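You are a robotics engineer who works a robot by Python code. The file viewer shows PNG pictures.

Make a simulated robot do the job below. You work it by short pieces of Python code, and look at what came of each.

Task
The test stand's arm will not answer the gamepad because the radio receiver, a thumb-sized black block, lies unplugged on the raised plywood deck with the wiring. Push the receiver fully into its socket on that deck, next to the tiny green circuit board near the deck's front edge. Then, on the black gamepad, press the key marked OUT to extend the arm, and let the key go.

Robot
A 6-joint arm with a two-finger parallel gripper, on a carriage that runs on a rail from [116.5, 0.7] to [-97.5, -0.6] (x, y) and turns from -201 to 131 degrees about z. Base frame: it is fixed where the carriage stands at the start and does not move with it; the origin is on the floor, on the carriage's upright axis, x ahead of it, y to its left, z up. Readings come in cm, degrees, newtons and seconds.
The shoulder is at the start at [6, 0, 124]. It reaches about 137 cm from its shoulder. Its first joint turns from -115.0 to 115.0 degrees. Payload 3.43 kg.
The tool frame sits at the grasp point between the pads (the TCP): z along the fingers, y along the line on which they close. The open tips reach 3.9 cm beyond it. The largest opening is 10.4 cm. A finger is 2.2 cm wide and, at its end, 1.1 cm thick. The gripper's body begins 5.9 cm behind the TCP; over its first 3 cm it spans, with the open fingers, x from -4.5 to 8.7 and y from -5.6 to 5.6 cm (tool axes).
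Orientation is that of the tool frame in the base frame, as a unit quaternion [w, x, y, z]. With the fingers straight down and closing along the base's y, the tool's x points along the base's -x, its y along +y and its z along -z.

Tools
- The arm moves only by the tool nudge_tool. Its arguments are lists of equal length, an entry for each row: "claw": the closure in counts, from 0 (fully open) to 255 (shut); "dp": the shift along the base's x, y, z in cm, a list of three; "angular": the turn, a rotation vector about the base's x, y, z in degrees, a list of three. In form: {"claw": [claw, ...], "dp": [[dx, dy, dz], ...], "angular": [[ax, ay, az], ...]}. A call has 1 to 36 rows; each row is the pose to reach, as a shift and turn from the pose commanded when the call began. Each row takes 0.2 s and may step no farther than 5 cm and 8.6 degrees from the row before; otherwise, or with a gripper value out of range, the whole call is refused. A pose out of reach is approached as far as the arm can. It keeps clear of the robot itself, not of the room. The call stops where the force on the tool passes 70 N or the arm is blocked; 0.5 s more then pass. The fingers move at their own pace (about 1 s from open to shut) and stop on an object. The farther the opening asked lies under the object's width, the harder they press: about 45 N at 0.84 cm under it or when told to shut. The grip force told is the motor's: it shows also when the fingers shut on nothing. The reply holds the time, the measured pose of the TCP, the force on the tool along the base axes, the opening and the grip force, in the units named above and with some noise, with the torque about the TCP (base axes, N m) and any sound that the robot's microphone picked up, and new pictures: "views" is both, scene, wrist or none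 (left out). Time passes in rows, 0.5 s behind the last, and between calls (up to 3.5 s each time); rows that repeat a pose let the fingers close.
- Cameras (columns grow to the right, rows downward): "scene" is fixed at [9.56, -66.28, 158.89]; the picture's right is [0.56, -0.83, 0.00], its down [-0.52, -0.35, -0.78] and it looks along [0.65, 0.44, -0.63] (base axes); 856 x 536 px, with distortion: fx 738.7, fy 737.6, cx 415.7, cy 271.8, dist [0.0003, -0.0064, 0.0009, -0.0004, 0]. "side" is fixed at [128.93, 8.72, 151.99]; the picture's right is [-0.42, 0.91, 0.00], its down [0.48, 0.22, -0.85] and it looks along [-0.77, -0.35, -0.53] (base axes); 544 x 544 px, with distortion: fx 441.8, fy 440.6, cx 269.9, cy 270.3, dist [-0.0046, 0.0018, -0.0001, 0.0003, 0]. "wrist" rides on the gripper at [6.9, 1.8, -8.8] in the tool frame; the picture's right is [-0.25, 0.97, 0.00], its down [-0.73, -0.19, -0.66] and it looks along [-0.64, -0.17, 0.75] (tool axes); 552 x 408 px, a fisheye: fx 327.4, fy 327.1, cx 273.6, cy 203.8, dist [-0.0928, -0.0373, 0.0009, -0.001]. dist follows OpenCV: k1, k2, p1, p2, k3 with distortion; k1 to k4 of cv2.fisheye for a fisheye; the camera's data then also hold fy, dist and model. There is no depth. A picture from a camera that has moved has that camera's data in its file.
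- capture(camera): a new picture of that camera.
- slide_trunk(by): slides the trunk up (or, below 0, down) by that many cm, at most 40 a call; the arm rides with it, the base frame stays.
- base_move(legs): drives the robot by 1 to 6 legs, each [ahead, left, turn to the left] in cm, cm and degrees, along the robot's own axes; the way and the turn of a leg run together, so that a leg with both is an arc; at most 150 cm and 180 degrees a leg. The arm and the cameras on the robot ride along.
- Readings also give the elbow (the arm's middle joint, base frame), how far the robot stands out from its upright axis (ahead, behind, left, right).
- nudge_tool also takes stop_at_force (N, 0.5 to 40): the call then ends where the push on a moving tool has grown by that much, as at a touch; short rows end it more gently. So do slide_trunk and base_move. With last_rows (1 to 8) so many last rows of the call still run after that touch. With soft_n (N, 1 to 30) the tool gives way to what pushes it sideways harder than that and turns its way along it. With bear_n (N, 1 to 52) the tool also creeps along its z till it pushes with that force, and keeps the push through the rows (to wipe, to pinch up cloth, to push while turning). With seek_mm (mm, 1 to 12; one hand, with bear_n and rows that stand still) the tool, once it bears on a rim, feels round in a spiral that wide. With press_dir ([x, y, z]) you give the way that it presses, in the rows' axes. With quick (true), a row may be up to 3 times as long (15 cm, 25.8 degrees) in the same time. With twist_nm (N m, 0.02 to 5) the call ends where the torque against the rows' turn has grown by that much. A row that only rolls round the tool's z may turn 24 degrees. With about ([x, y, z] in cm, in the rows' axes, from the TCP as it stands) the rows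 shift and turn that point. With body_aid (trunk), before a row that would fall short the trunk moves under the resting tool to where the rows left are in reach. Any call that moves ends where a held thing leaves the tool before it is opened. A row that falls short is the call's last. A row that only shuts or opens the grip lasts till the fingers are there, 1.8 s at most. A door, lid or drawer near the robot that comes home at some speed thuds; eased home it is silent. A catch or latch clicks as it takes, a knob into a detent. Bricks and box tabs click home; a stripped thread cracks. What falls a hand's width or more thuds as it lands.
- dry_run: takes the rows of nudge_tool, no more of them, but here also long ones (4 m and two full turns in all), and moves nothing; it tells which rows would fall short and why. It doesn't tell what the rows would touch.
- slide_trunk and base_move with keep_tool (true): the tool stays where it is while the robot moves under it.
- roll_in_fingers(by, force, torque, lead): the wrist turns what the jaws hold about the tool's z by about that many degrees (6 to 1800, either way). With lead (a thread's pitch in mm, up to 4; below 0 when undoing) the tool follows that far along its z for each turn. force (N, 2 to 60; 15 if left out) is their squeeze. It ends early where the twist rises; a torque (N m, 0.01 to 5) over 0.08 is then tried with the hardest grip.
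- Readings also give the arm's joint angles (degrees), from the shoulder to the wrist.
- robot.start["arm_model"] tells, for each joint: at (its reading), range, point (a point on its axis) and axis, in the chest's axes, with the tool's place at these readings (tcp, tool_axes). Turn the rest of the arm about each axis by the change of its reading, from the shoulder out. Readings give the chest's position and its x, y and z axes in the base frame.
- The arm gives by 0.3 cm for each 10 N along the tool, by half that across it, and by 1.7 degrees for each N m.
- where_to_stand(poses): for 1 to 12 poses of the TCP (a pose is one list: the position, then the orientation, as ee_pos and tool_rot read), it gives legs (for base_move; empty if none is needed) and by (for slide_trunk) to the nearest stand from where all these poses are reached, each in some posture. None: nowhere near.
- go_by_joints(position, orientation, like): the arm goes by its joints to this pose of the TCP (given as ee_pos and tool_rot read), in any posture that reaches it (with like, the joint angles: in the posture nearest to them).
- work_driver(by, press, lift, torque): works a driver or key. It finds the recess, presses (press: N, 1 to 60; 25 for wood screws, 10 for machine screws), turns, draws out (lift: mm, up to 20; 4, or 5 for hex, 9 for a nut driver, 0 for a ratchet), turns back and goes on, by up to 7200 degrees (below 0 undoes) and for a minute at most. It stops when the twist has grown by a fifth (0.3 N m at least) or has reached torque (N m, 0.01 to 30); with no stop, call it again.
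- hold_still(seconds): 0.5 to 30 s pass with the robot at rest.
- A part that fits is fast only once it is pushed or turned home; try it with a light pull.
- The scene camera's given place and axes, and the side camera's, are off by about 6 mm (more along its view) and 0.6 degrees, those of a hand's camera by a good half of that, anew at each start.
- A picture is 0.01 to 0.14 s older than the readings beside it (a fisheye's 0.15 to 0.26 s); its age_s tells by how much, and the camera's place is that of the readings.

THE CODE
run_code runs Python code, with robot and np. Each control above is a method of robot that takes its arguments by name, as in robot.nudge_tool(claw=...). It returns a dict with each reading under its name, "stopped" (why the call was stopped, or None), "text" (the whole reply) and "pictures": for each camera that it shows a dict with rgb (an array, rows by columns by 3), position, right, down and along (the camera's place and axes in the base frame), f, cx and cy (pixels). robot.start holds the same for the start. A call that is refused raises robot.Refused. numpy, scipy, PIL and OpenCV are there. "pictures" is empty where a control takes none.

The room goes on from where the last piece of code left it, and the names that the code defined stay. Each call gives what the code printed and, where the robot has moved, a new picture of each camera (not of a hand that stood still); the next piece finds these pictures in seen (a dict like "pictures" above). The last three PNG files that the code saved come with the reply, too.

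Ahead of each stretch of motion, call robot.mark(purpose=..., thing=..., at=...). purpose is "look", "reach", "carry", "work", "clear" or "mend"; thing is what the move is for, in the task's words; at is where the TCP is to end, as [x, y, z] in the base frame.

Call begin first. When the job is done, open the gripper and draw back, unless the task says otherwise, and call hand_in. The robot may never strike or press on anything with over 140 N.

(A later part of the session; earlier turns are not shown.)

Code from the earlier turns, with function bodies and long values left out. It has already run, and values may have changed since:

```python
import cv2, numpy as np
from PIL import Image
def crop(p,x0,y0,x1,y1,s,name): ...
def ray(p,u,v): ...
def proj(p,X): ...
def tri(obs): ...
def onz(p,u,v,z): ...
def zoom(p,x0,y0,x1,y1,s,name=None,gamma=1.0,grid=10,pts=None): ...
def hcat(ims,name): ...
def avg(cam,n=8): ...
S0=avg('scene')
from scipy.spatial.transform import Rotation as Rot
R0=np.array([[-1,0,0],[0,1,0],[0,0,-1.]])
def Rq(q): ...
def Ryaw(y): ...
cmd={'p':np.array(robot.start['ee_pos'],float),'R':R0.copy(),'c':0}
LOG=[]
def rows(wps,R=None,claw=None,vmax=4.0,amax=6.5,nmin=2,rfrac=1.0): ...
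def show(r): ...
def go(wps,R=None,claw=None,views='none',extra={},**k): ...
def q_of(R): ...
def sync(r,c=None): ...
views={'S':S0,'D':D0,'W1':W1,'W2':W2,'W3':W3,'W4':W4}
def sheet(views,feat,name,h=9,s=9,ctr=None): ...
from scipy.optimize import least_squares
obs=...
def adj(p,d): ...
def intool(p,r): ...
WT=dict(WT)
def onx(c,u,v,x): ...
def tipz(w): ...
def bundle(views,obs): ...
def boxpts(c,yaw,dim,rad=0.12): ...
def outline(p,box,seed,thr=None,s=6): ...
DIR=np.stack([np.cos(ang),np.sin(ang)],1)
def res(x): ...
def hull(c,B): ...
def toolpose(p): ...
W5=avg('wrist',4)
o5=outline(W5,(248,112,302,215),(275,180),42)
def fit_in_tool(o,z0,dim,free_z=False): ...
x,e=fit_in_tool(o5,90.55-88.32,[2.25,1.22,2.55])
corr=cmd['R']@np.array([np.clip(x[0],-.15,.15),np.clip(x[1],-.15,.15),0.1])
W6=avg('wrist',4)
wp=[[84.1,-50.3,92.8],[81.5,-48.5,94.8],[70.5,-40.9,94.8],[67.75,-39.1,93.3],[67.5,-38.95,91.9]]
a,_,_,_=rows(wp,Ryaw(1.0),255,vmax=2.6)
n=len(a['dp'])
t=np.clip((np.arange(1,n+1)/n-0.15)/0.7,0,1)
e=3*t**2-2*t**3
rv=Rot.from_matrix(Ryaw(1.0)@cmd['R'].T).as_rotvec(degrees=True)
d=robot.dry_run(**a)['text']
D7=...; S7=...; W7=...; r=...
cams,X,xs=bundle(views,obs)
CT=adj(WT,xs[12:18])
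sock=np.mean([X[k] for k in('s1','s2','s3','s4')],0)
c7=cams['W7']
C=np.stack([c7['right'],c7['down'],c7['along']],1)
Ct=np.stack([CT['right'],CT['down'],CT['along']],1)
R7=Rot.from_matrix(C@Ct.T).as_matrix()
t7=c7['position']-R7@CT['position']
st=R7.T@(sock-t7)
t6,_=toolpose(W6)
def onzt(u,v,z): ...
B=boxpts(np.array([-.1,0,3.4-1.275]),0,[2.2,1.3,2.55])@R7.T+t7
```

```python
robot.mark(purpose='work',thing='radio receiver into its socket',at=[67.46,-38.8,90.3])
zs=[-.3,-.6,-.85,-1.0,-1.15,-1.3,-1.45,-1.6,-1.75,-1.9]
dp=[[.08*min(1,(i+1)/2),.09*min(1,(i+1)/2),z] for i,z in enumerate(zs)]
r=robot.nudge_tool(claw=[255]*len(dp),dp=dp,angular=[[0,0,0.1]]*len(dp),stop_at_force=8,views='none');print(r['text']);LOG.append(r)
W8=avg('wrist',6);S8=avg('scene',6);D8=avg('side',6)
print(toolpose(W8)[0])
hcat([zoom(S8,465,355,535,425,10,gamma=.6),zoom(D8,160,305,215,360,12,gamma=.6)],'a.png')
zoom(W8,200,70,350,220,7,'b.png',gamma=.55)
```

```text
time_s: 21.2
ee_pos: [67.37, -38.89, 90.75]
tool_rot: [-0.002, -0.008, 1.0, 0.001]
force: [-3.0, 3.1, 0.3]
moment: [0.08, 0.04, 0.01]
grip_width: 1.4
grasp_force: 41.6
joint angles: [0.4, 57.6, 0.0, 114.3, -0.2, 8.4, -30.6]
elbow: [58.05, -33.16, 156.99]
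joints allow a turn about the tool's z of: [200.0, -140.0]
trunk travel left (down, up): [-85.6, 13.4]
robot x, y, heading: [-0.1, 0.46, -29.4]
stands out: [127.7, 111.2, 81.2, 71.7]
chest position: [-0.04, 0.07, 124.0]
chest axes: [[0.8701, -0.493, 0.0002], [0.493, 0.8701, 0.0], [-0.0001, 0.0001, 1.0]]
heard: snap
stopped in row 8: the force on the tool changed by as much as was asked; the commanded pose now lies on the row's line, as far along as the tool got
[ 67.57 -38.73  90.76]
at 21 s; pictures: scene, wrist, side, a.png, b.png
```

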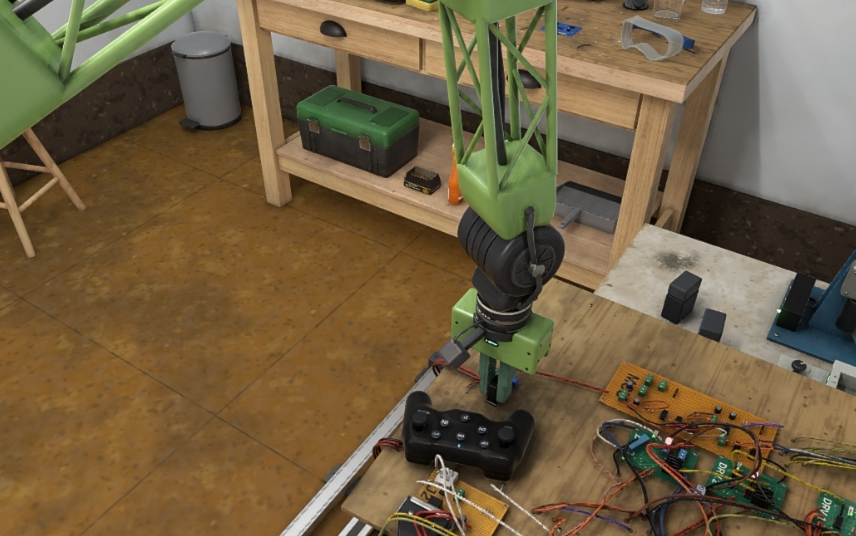

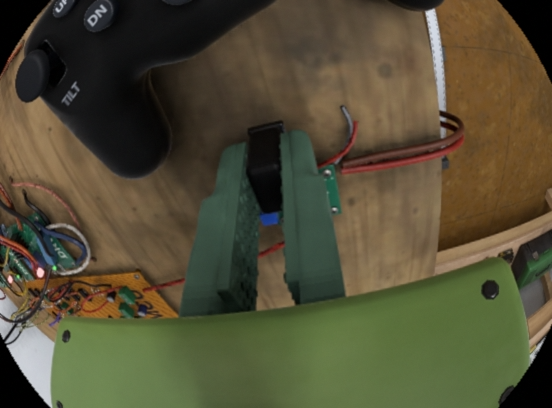

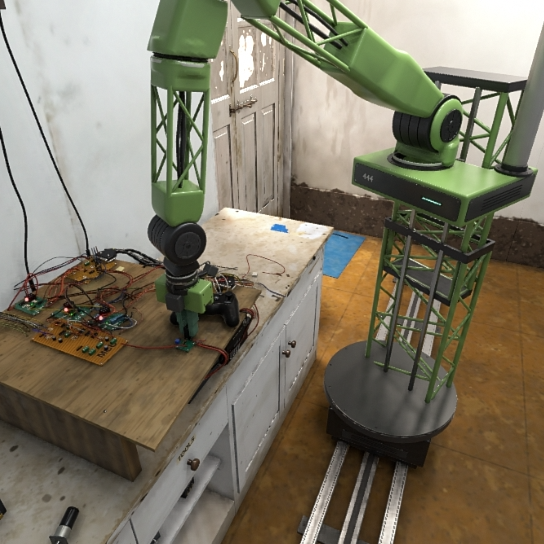

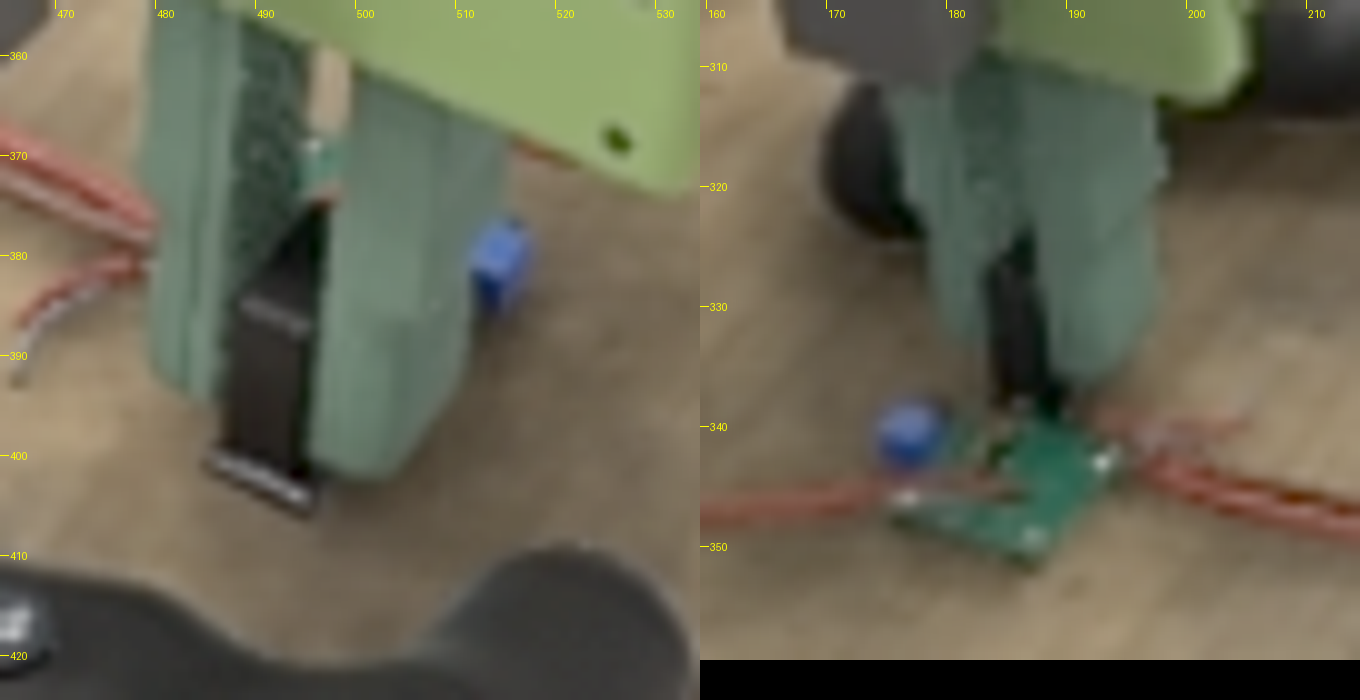

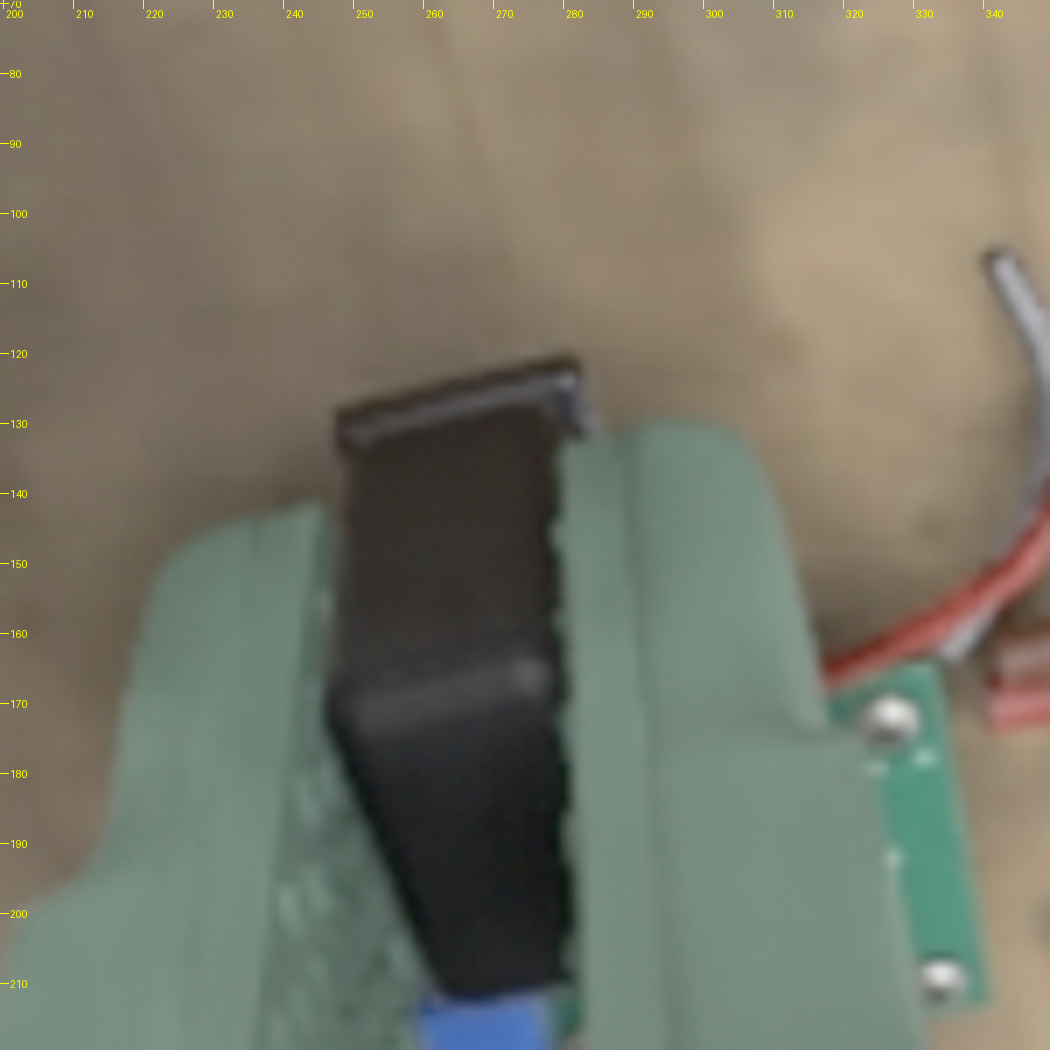

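```python
robot.mark(purpose='work',thing='radio receiver into its socket',at=[67.45,-38.8,90.7])
z0=[0,0,0]
r=robot.nudge_tool(claw=[255]*4,dp=[[-.02,.02,-.25],[-.04,.04,-.5],[-.04,.04,-.5],[-.04,.04,-.5]],angular=[z0]*4,views='wrist');show(r);LOG.append(r);print([l for l in r['text'].split('\n') if 'heard' in l or 'mean' in l])
Wp=r['pictures']['wrist'];Fp=r['force'][2]
if Fp>8:
    up=0.5+0.12
    r=robot.nudge_tool(claw=[255]*5,dp=[[0,0,.3],[0,0,.52],[0,0,up],[0,0,up],[0,0,up]],angular=[z0]*5,views='wrist');show(r);LOG.append(r);print([l for l in r['text'].split('\n') if 'heard' in l or 'mean' in l])
    Wq=r['pictures']['wrist']
    hcat([zoom(w,235,105,345,220,4,gamma=.55) for w in(W8,Wp,Wq)],'a.png')
```

```text
t 22.0 pos [67.37, -38.89, 90.75] yaw,p,r [ 0.92  0.11 -0.  ] F [-3.7, 2.3, 16.3] M [0.08, 0.02, -0.04] w 1.4 gf 41.6 stopped None
['mean force: [-3.52, 2.88, 16.96]']
t 23.1 pos [67.33, -38.88, 90.76] yaw,p,r [0.92 0.23 0.11] F [-3.5, 6.4, -2.2] M [0.1, -0.01, -0.03] w 1.4 gf 41.9 stopped None
['mean force: [-3.67, 5.63, -2.18]']
at 23 s; pictures: scene, wrist, side, a.png
```

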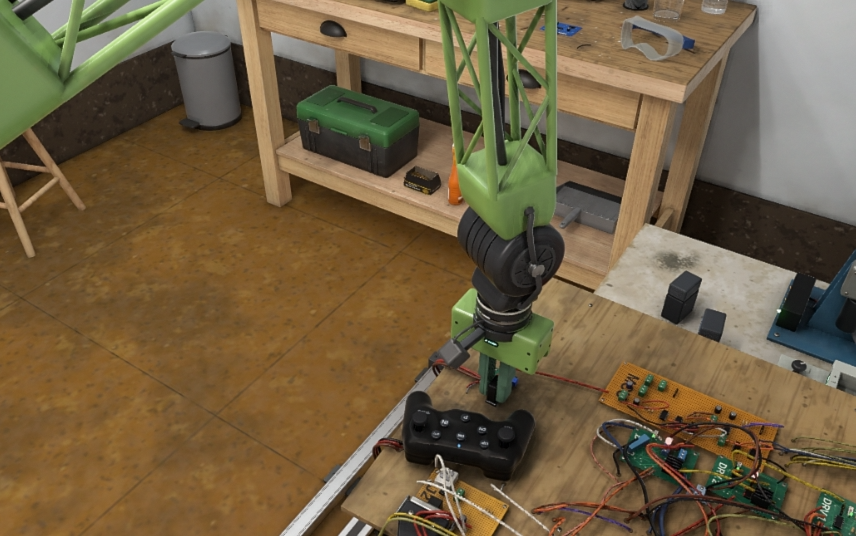

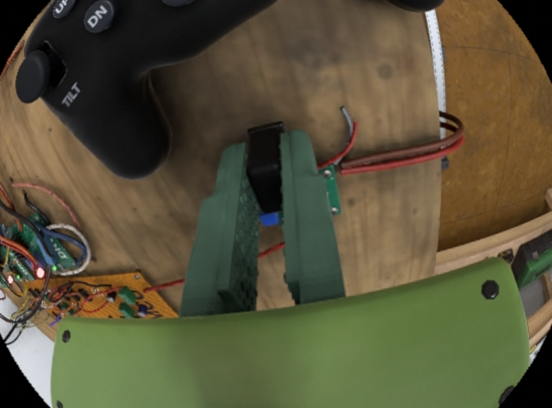

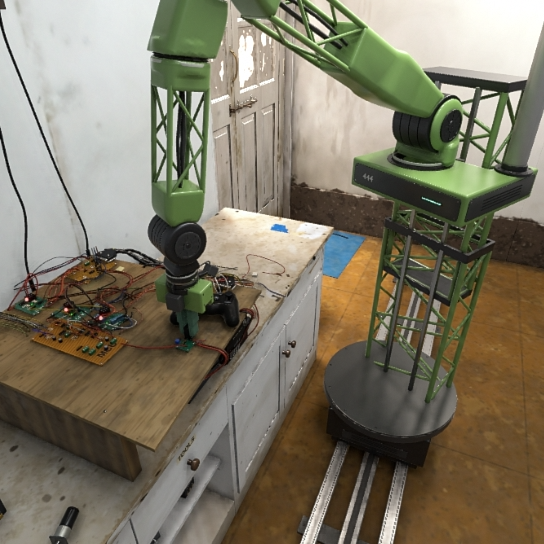

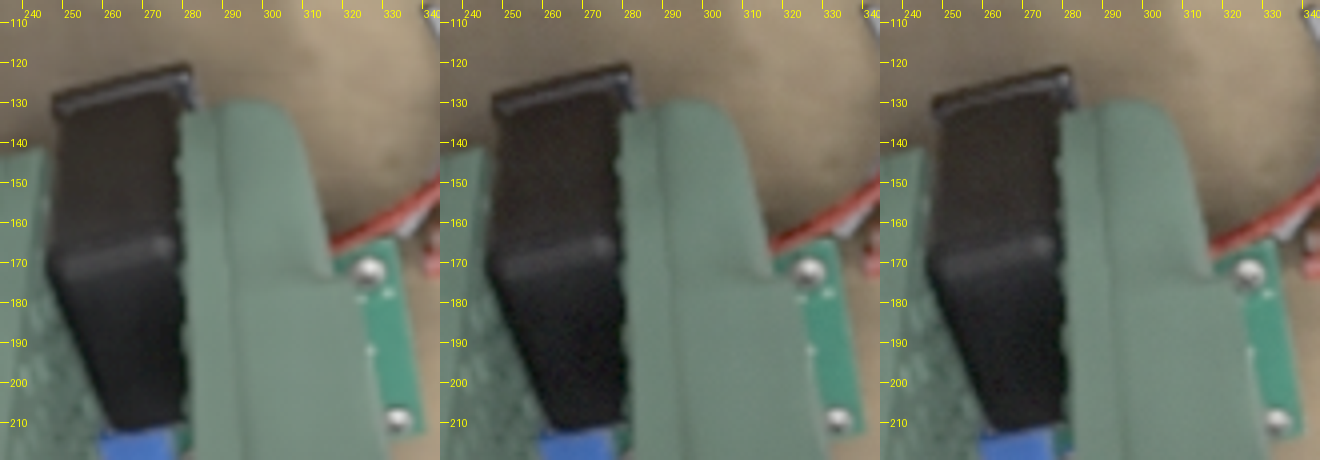

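```python
cmd['p']=np.array([67.45,-38.9,90.82]);cmd['R']=Ryaw(0.95);cmd['c']=255
robot.mark(purpose='clear',thing='radio receiver',at=[67.4,-38.85,94.5])
r=robot.nudge_tool(claw=[185,185,185,185,185],dp=[[-.03,.05,-.04],[-.03,.05,-.04],[-.03,.05,.4],[-.03,.05,1.7],[-.03,.05,3.6]],angular=[z0]*5,views='none');show(r);LOG.append(r);print([l for l in r['text'].split('\n') if 'heard' in l])
cmd['p']=cmd['p']+[-.03,.05,3.6];cmd['c']=185
a,_,_,_=rows([[65.5,-38.7,96.8],[58,-38.1,97.3]],Ryaw(0.95),255,vmax=2.6)
d=robot.dry_run(**a)['text'];print(d)
if 'every row' in d and r['grip_width']>2.5:
    robot.mark(purpose='reach',thing='OUT key on the gamepad',at=[58,-38.1,97.3])
    r=go([[65.5,-38.7,96.8],[58,-38.1,97.3]],Ryaw(0.95),255,vmax=2.6)
    W9=avg('wrist',6);S9=avg('scene',6);D9=avg('side',6)
    zoom(W9,150,10,400,190,5,'a.png',gamma=.7)
    hcat([zoom(S0,740,230,856,410,5,gamma=.8,grid=20),zoom(S9,740,230,856,410,5,gamma=.8,grid=20)],'b.png')
```

```text
t 25.2 pos [67.57, -38.93, 94.51] yaw,p,r [ 0.92  0.11 -0.  ] F [0.2, 1.3, -0.4] M [0.0, 0.02, -0.03] w 2.89 gf 0.1 stopped None
[]
every row is in reach
t 27.1 pos [57.81, -38.06, 97.45] yaw,p,r [ 0.92 -0.12 -0.11] F [-0.9, -0.6, -0.2] M [-0.05, -0.01, -0.03] w 0.02 gf 43.9 stopped None
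at 27 s; pictures: scene, wrist, side, a.png, b.png
```

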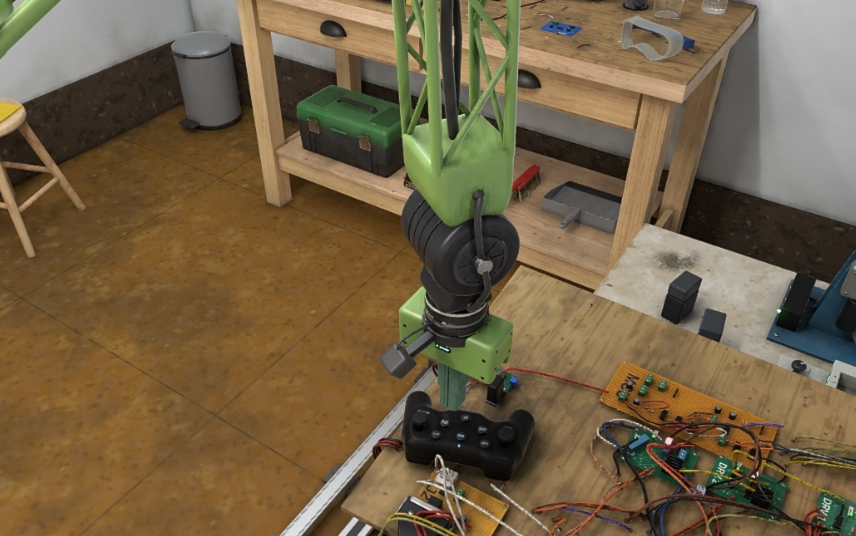

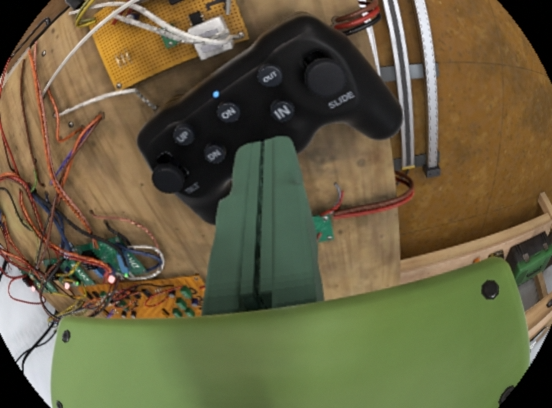

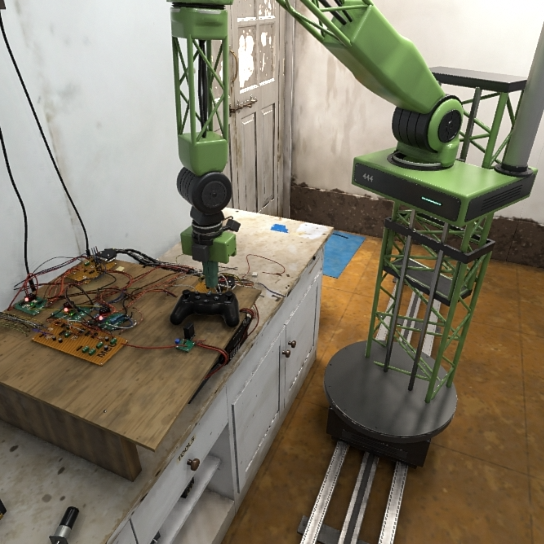

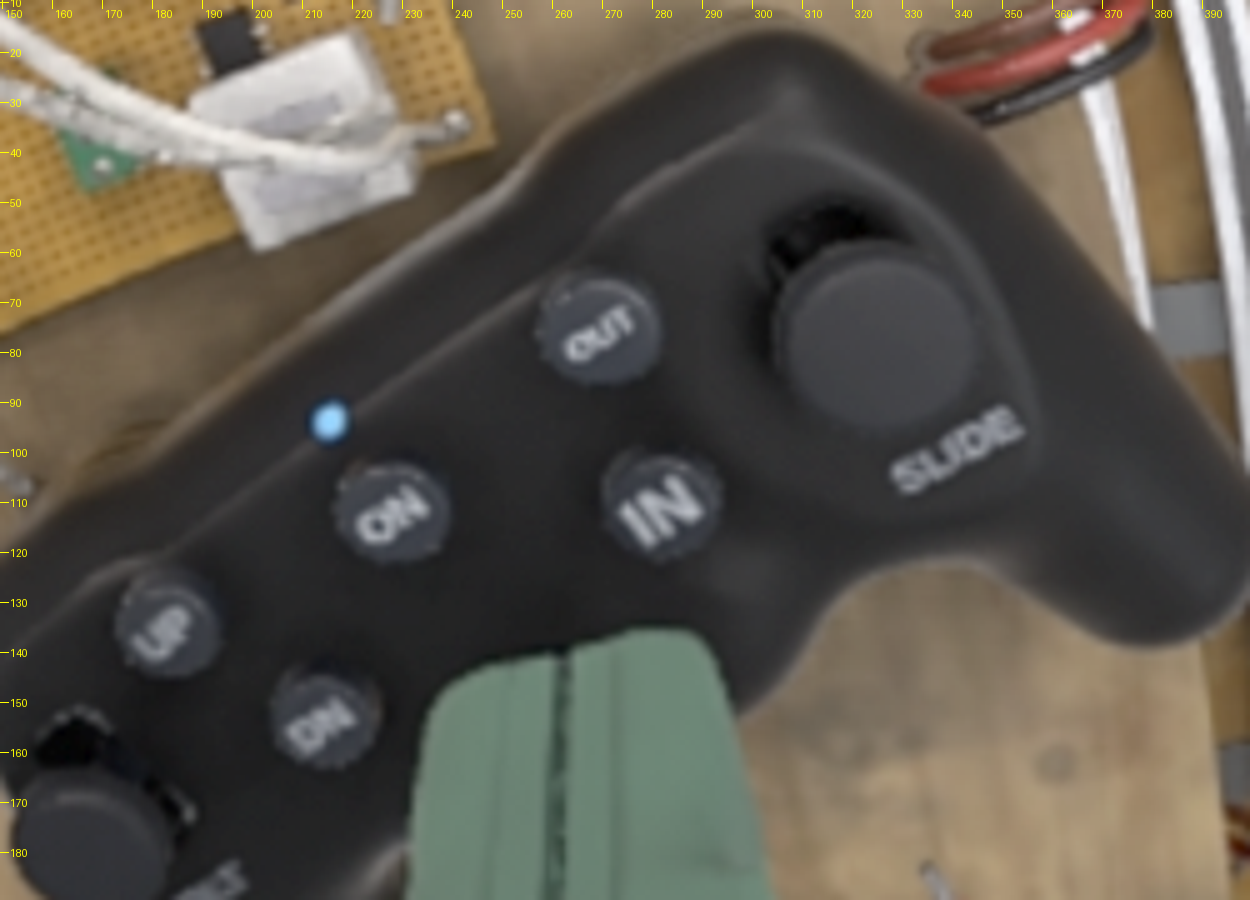

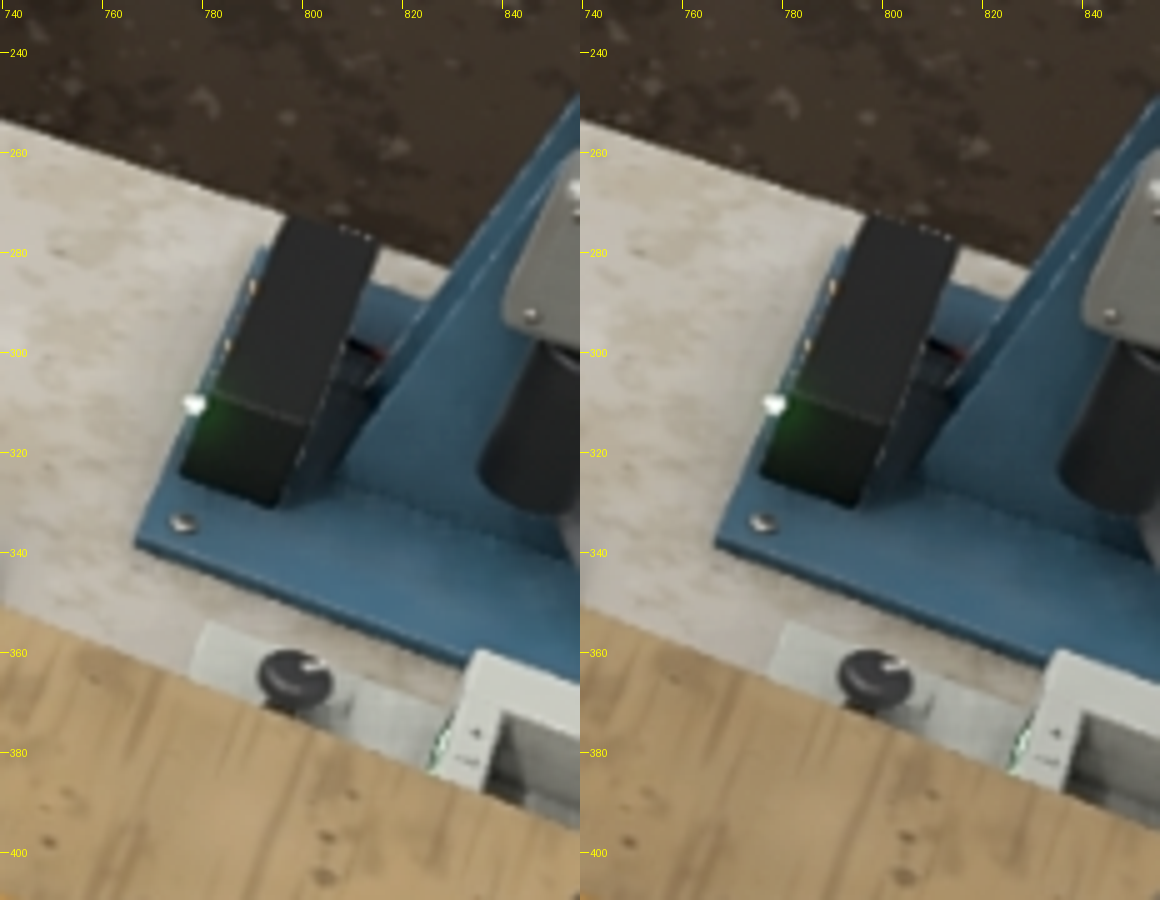

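```python
views['W9']=W9;obs['W9']=dict(kd=(269.5,76.3),kIN=(281.8,111.3),ke=(228.3,112.3),kf=(183.3,135.7),kDN=(214.5,153.7),led=(215.5,93.8),stick=(326,78.5))
obs['S']['stick']=(419,416.8);obs['D']['stick']=(228,293)
cams,X,xs=bundle(views,obs);print()
CT=adj(WT,xs[12:18])
for k in('kd','kIN','ke','stick','led'):print(k,X[k])
c9=cams['W9'];C=np.stack([c9['right'],c9['down'],c9['along']],1);Ct=np.stack([CT['right'],CT['down'],CT['along']],1)
R9=Rot.from_matrix(C@Ct.T).as_matrix();t9=c9['position']-R9@CT['position'];print('tcp',t9,'cmd',cmd['p'])
print('key dia',np.linalg.norm(onz(c9,257.3,77,X['kd'][2])-onz(c9,281.7,76,X['kd'][2])),'stick dia',np.linalg.norm(onz(c9,305.5,79,X['stick'][2])-onz(c9,346.5,77,X['stick'][2])))
for uv in[(261.7,139.7),(244,143.5),(235,150),(232,172),(283,135),(292,141),(298,160)]:print(uv,onx(CT,*uv,1.1))
print('wire',tri([(c9,218,41),(cams['S'],436.5,454.5)]))
zoom(S9,395,365,545,485,8,'a.png',gamma=.6)
```

```text
S [ 0.18 -0.1   0.11 -0.15 -0.21  0.06] D [ 0.06  0.04  0.35 -0.36  0.03 -0.1 ] W [ 0.14 -0.16 -0.25 -0.35 -0.06  0.57]
[[ 0.01  0.03  0.02 -0.1   0.02  0.03]
 [ 0.04 -0.03 -0.02 -0.    0.01 -0.02]
 [ 0.02 -0.04  0.03  0.04  0.12 -0.  ]
 [ 0.01  0.03 -0.   -0.02 -0.05  0.14]
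 [-0.03 -0.03 -0.    0.03 -0.05 -0.  ]
 [-0.06  0.05 -0.02 -0.06 -0.07 -0.02]]
S rms 0.2; D rms 0.22; W1 rms 0.19; W2 rms 0.18; W3 rms 0.22; W4 rms 0.14; W7 rms 0.2; W9 rms 0.1; 
kd [ 55.69 -37.66  91.57]
kIN [ 57.67 -37.55  91.59]
ke [ 57.04 -40.12  91.59]
stick [ 56.04 -35.16  92.49]
led [ 56.02 -40.52  91.14]
tcp [ 58.01 -38.19  97.38] cmd [ 58.  -38.1  97.3]
key dia 1.1419595244508067 stick dia 1.8603673823790408
(261.7, 139.7) [ 1.1  -0.04  2.05]
(244, 143.5) [ 1.1  -0.76  2.1 ]
(235, 150) [ 1.1  -1.1   1.77]
(232, 172) [ 1.1  -1.08  0.31]
(283, 135) [1.1  0.8  2.03]
(292, 141) [1.1  1.12 1.43]
(298, 160) [1.1  1.25 0.12]
wire (array([ 53.2 , -39.4 ,  91.72]), [0.02, 0.02])
at 27 s; pictures: a.png
```

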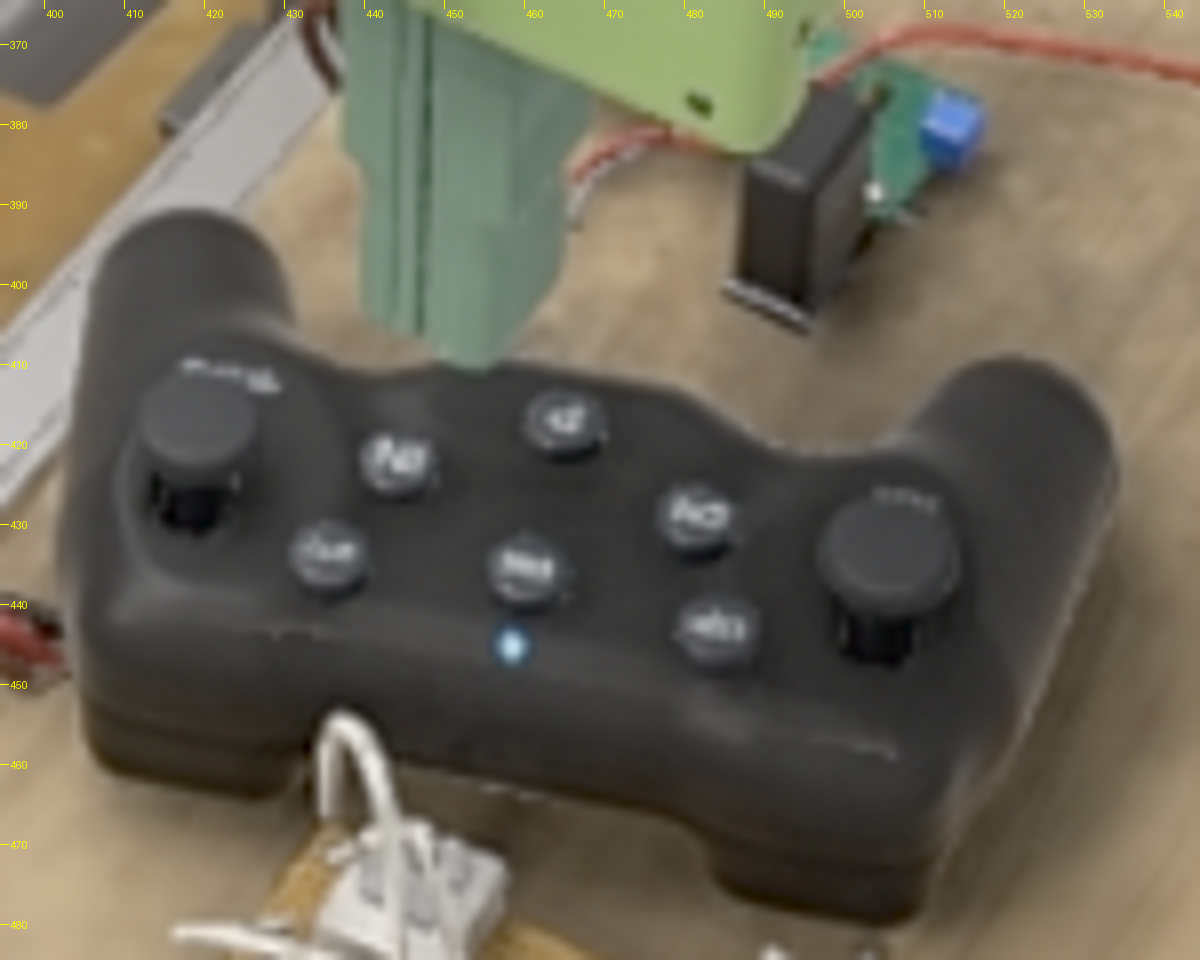

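```python
robot.mark(purpose='reach',thing='OUT key on the gamepad',at=[55.25,-37.9,94.3])
r=go([[55.75,-37.92,95.9],[55.27,-37.87,94.25]],Ryaw(0.95),255,vmax=1.5)
W10=avg('wrist',4);S10=avg('scene',4);D10=avg('side',4)
t10,_=toolpose(W10);print(t10)
zoom(W10,170,50,390,230,5,'a.png',gamma=.6)
hcat([zoom(S10,400,385,490,465,9,gamma=.6),zoom(D10,195,270,245,320,12,gamma=.6)],'b.png')
```

```text
t 28.5 pos [55.12, -37.92, 94.31] yaw,p,r [ 0.92 -0.   -0.11] F [-1.0, 0.1, -0.1] M [0.01, -0.01, 0.0] w 0.02 gf 44.0 stopped None
[ 55.19 -37.86  94.25]
at 28 s; pictures: scene, wrist, side, a.png, b.png
```

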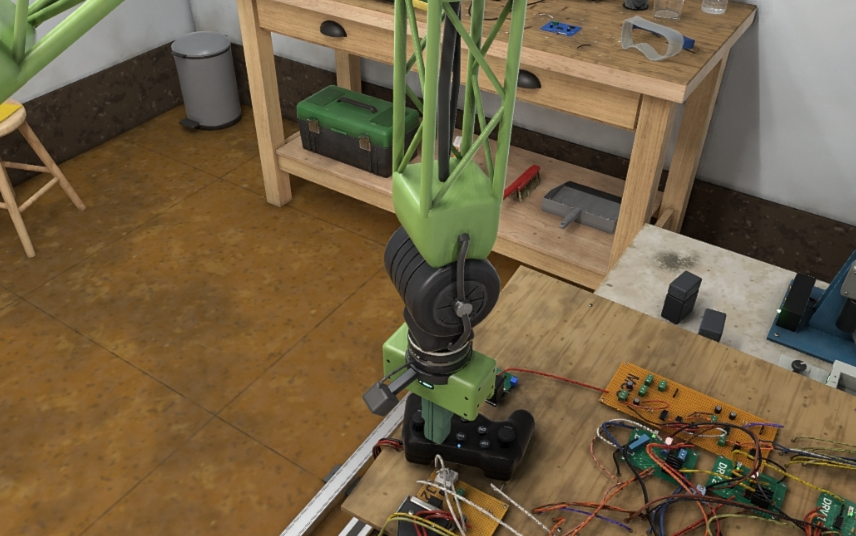

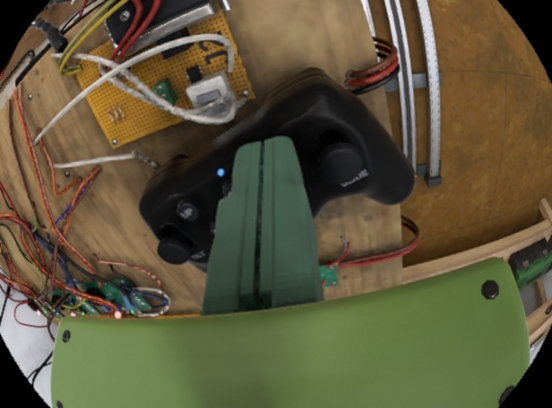

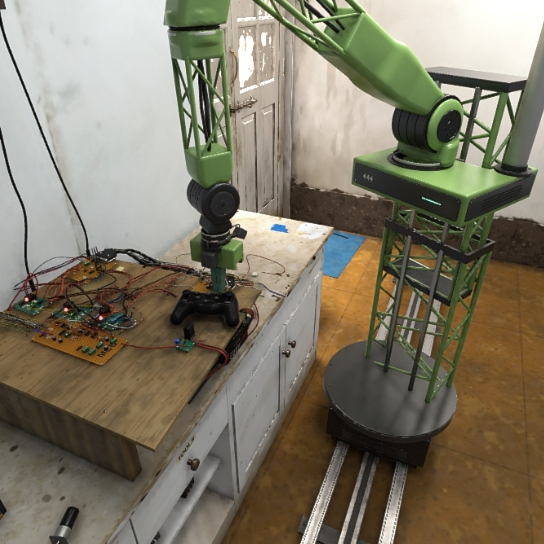

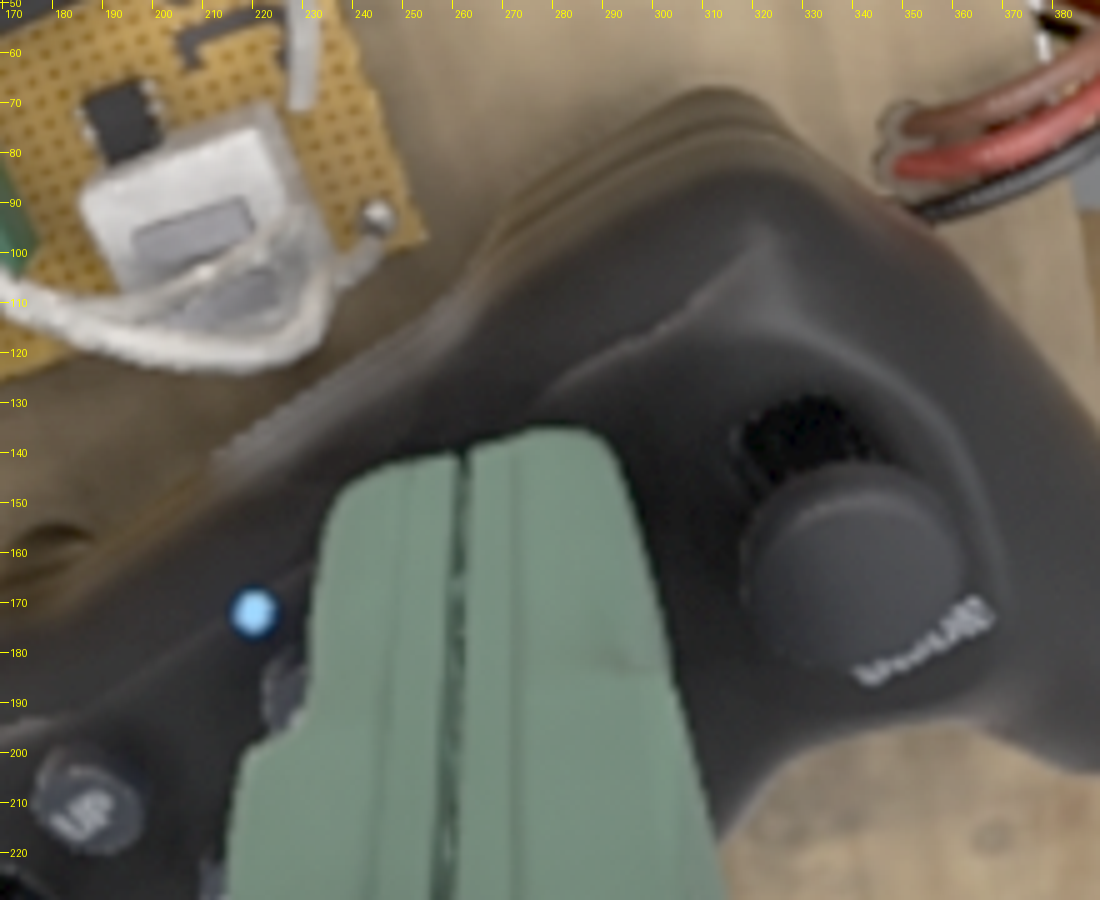

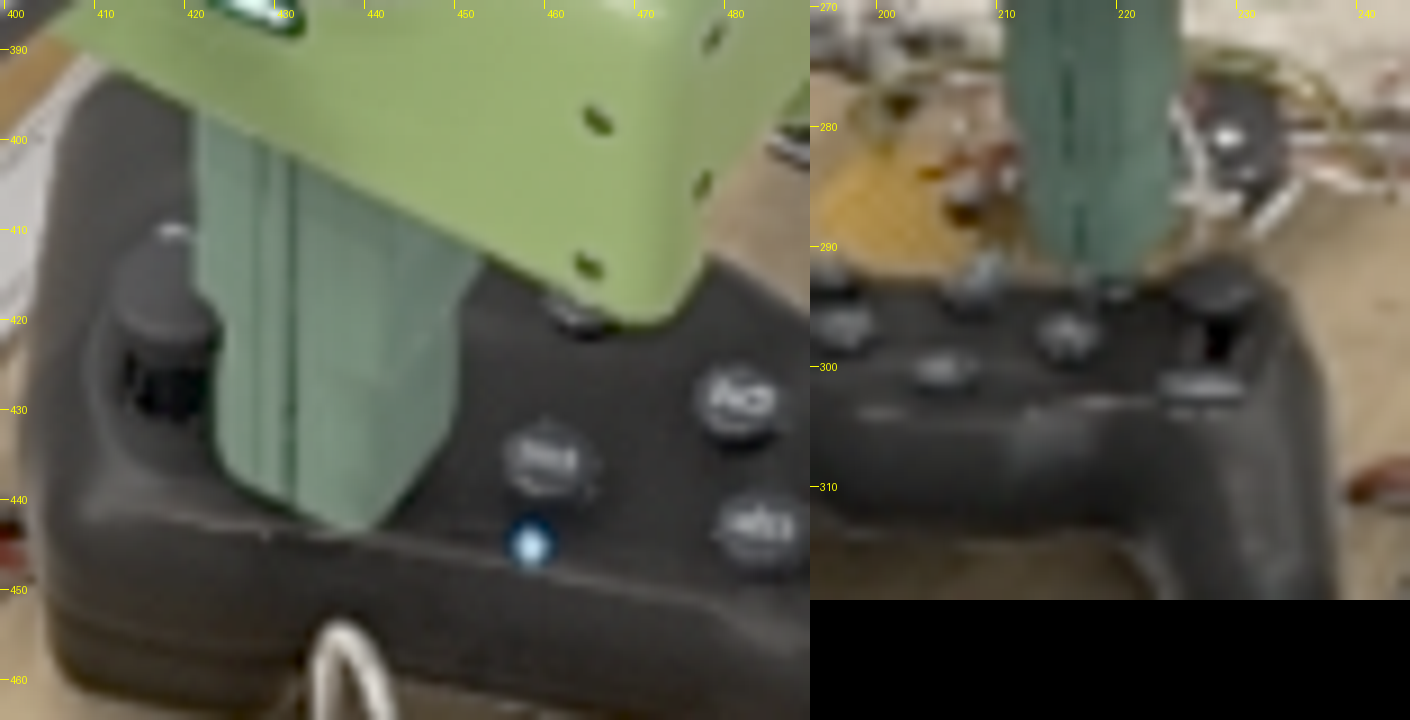

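```python
robot.mark(purpose='work',thing='OUT key on the gamepad',at=[55.25,-37.9,93.35])
zs=[-.25,-.45,-.6,-.7,-.8,-.9,-1.0,-1.1,-1.2]+[-1.36]*3
dp=[[.04,0,z] for z in zs]
r=robot.nudge_tool(claw=[255]*len(dp),dp=dp,angular=[z0]*len(dp),stop_at_force=3,last_rows=3,views='none');print(r['text']);LOG.append(r)
W11=avg('wrist',4);S11=avg('scene',4);D11=avg('side',4)
print(toolpose(W11)[0])
hcat([zoom(S11,400,385,490,465,9,gamma=.6),zoom(D11,195,270,245,320,12,gamma=.6)],'b.png')
def diff(a,b,name):
    d=np.abs(a['rgb'].astype(float)/a['rgb'].mean()-b['rgb'].astype(float)/b['rgb'].mean()).max(2)*400
    Image.fromarray(np.clip(d,0,255).astype(np.uint8)).save(name)
diff(S10,S11,'c.png')
```

```text
time_s: 30.9
ee_pos: [55.37, -37.8, 93.6]
tool_rot: [0.0, -0.008, 1.0, -0.001]
force: [-0.7, -0.6, 5.1]
moment: [0.0, 0.04, -0.03]
grip_width: 0.02
grasp_force: 39.6
joint angles: [5.3, 53.6, 0.0, 128.9, 0.1, -2.6, -35.8]
elbow: [53.06, -35.99, 161.4]
joints allow a turn about the tool's z of: [220.0, -140.0]
a touch in row 7; it went on from row 10
trunk travel left (down, up): [-85.5, 13.5]
robot x, y, heading: [-0.1, 0.46, -29.4]
stands out: [127.7, 111.2, 81.2, 71.7]
chest position: [-0.01, 0.03, 123.93]
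chest axes: [[0.87, -0.4931, 0.0002], [0.4931, 0.87, 0.0], [-0.0002, 0.0001, 1.0]]
heard: click
[ 55.29 -37.8   93.54]
at 31 s; pictures: scene, wrist, side, b.png, c.png
```

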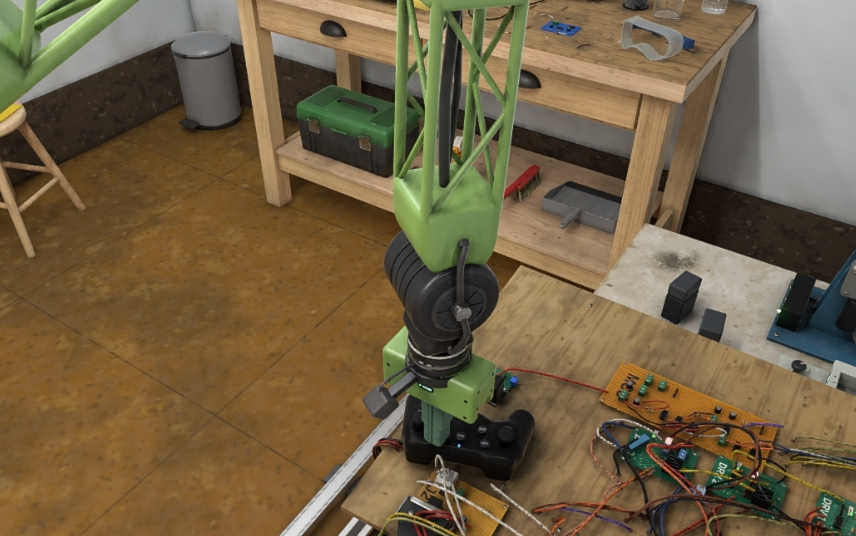

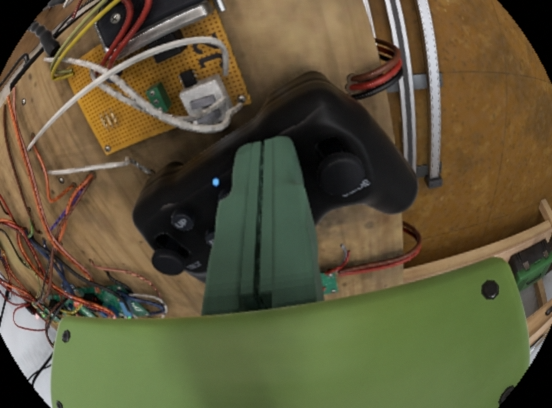

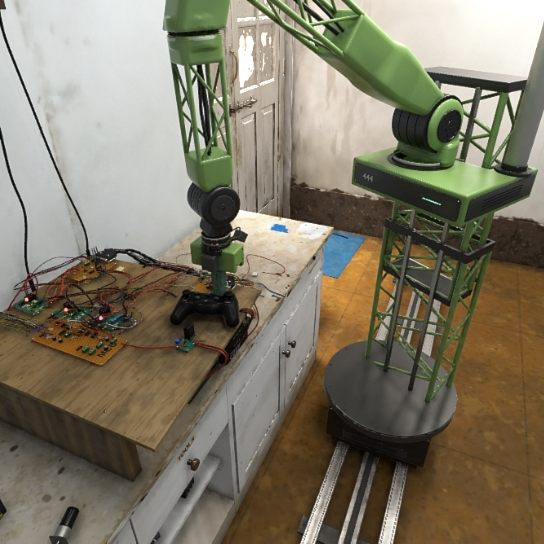

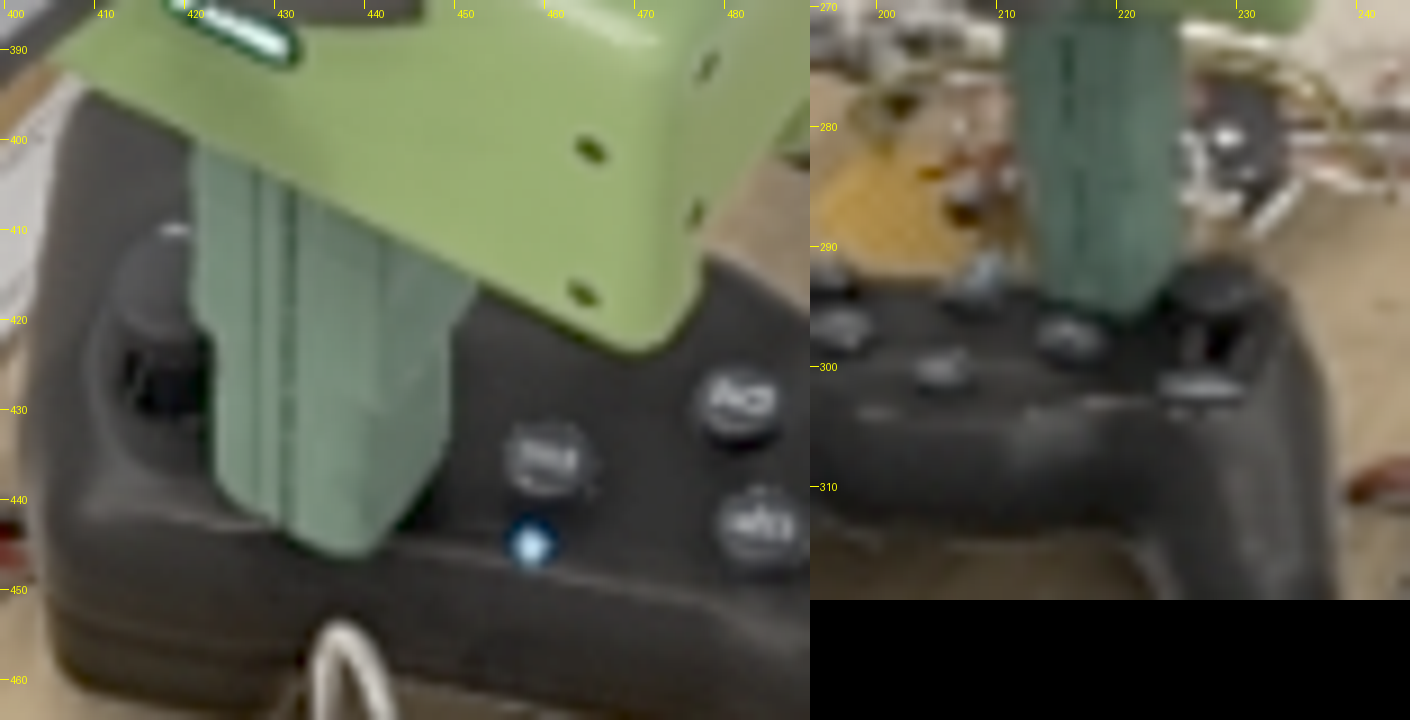

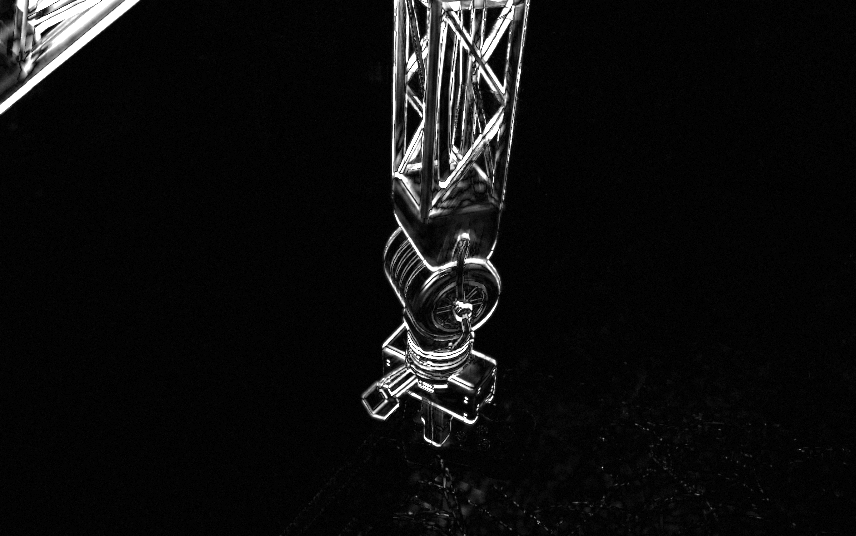

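```python
r=robot.hold_still(seconds=2.0);print(r['text'])
W12=avg('wrist',4);S12=avg('scene',4);D12=avg('side',4)
diff(S11,S12,'a.png');diff(D11,D12,'b.png');diff(W11,W12,'c.png')
```

```text
time_s: 32.9
ee_pos: [55.37, -37.8, 93.6]
tool_rot: [0.0, -0.008, 1.0, -0.001]
force: [-2.3, 0.2, 4.2]
mean force: [-1.4, 0.17, 4.75]
moment: [-0.01, 0.02, 0.01]
grip_width: 0.02
grasp_force: 39.2
joint angles: [5.3, 53.6, 0.0, 128.9, 0.1, -2.6, -35.8]
elbow: [53.06, -35.99, 161.4]
trunk travel left (down, up): [-85.5, 13.5]
robot x, y, heading: [-0.1, 0.46, -29.4]
stands out: [127.7, 111.2, 81.2, 71.7]
chest position: [-0.01, 0.03, 123.93]
chest axes: [[0.87, -0.493, 0.0002], [0.493, 0.87, 0.0], [-0.0002, 0.0001, 1.0]]
at 33 s; pictures: scene, wrist, side, a.png, b.png, c.png
```

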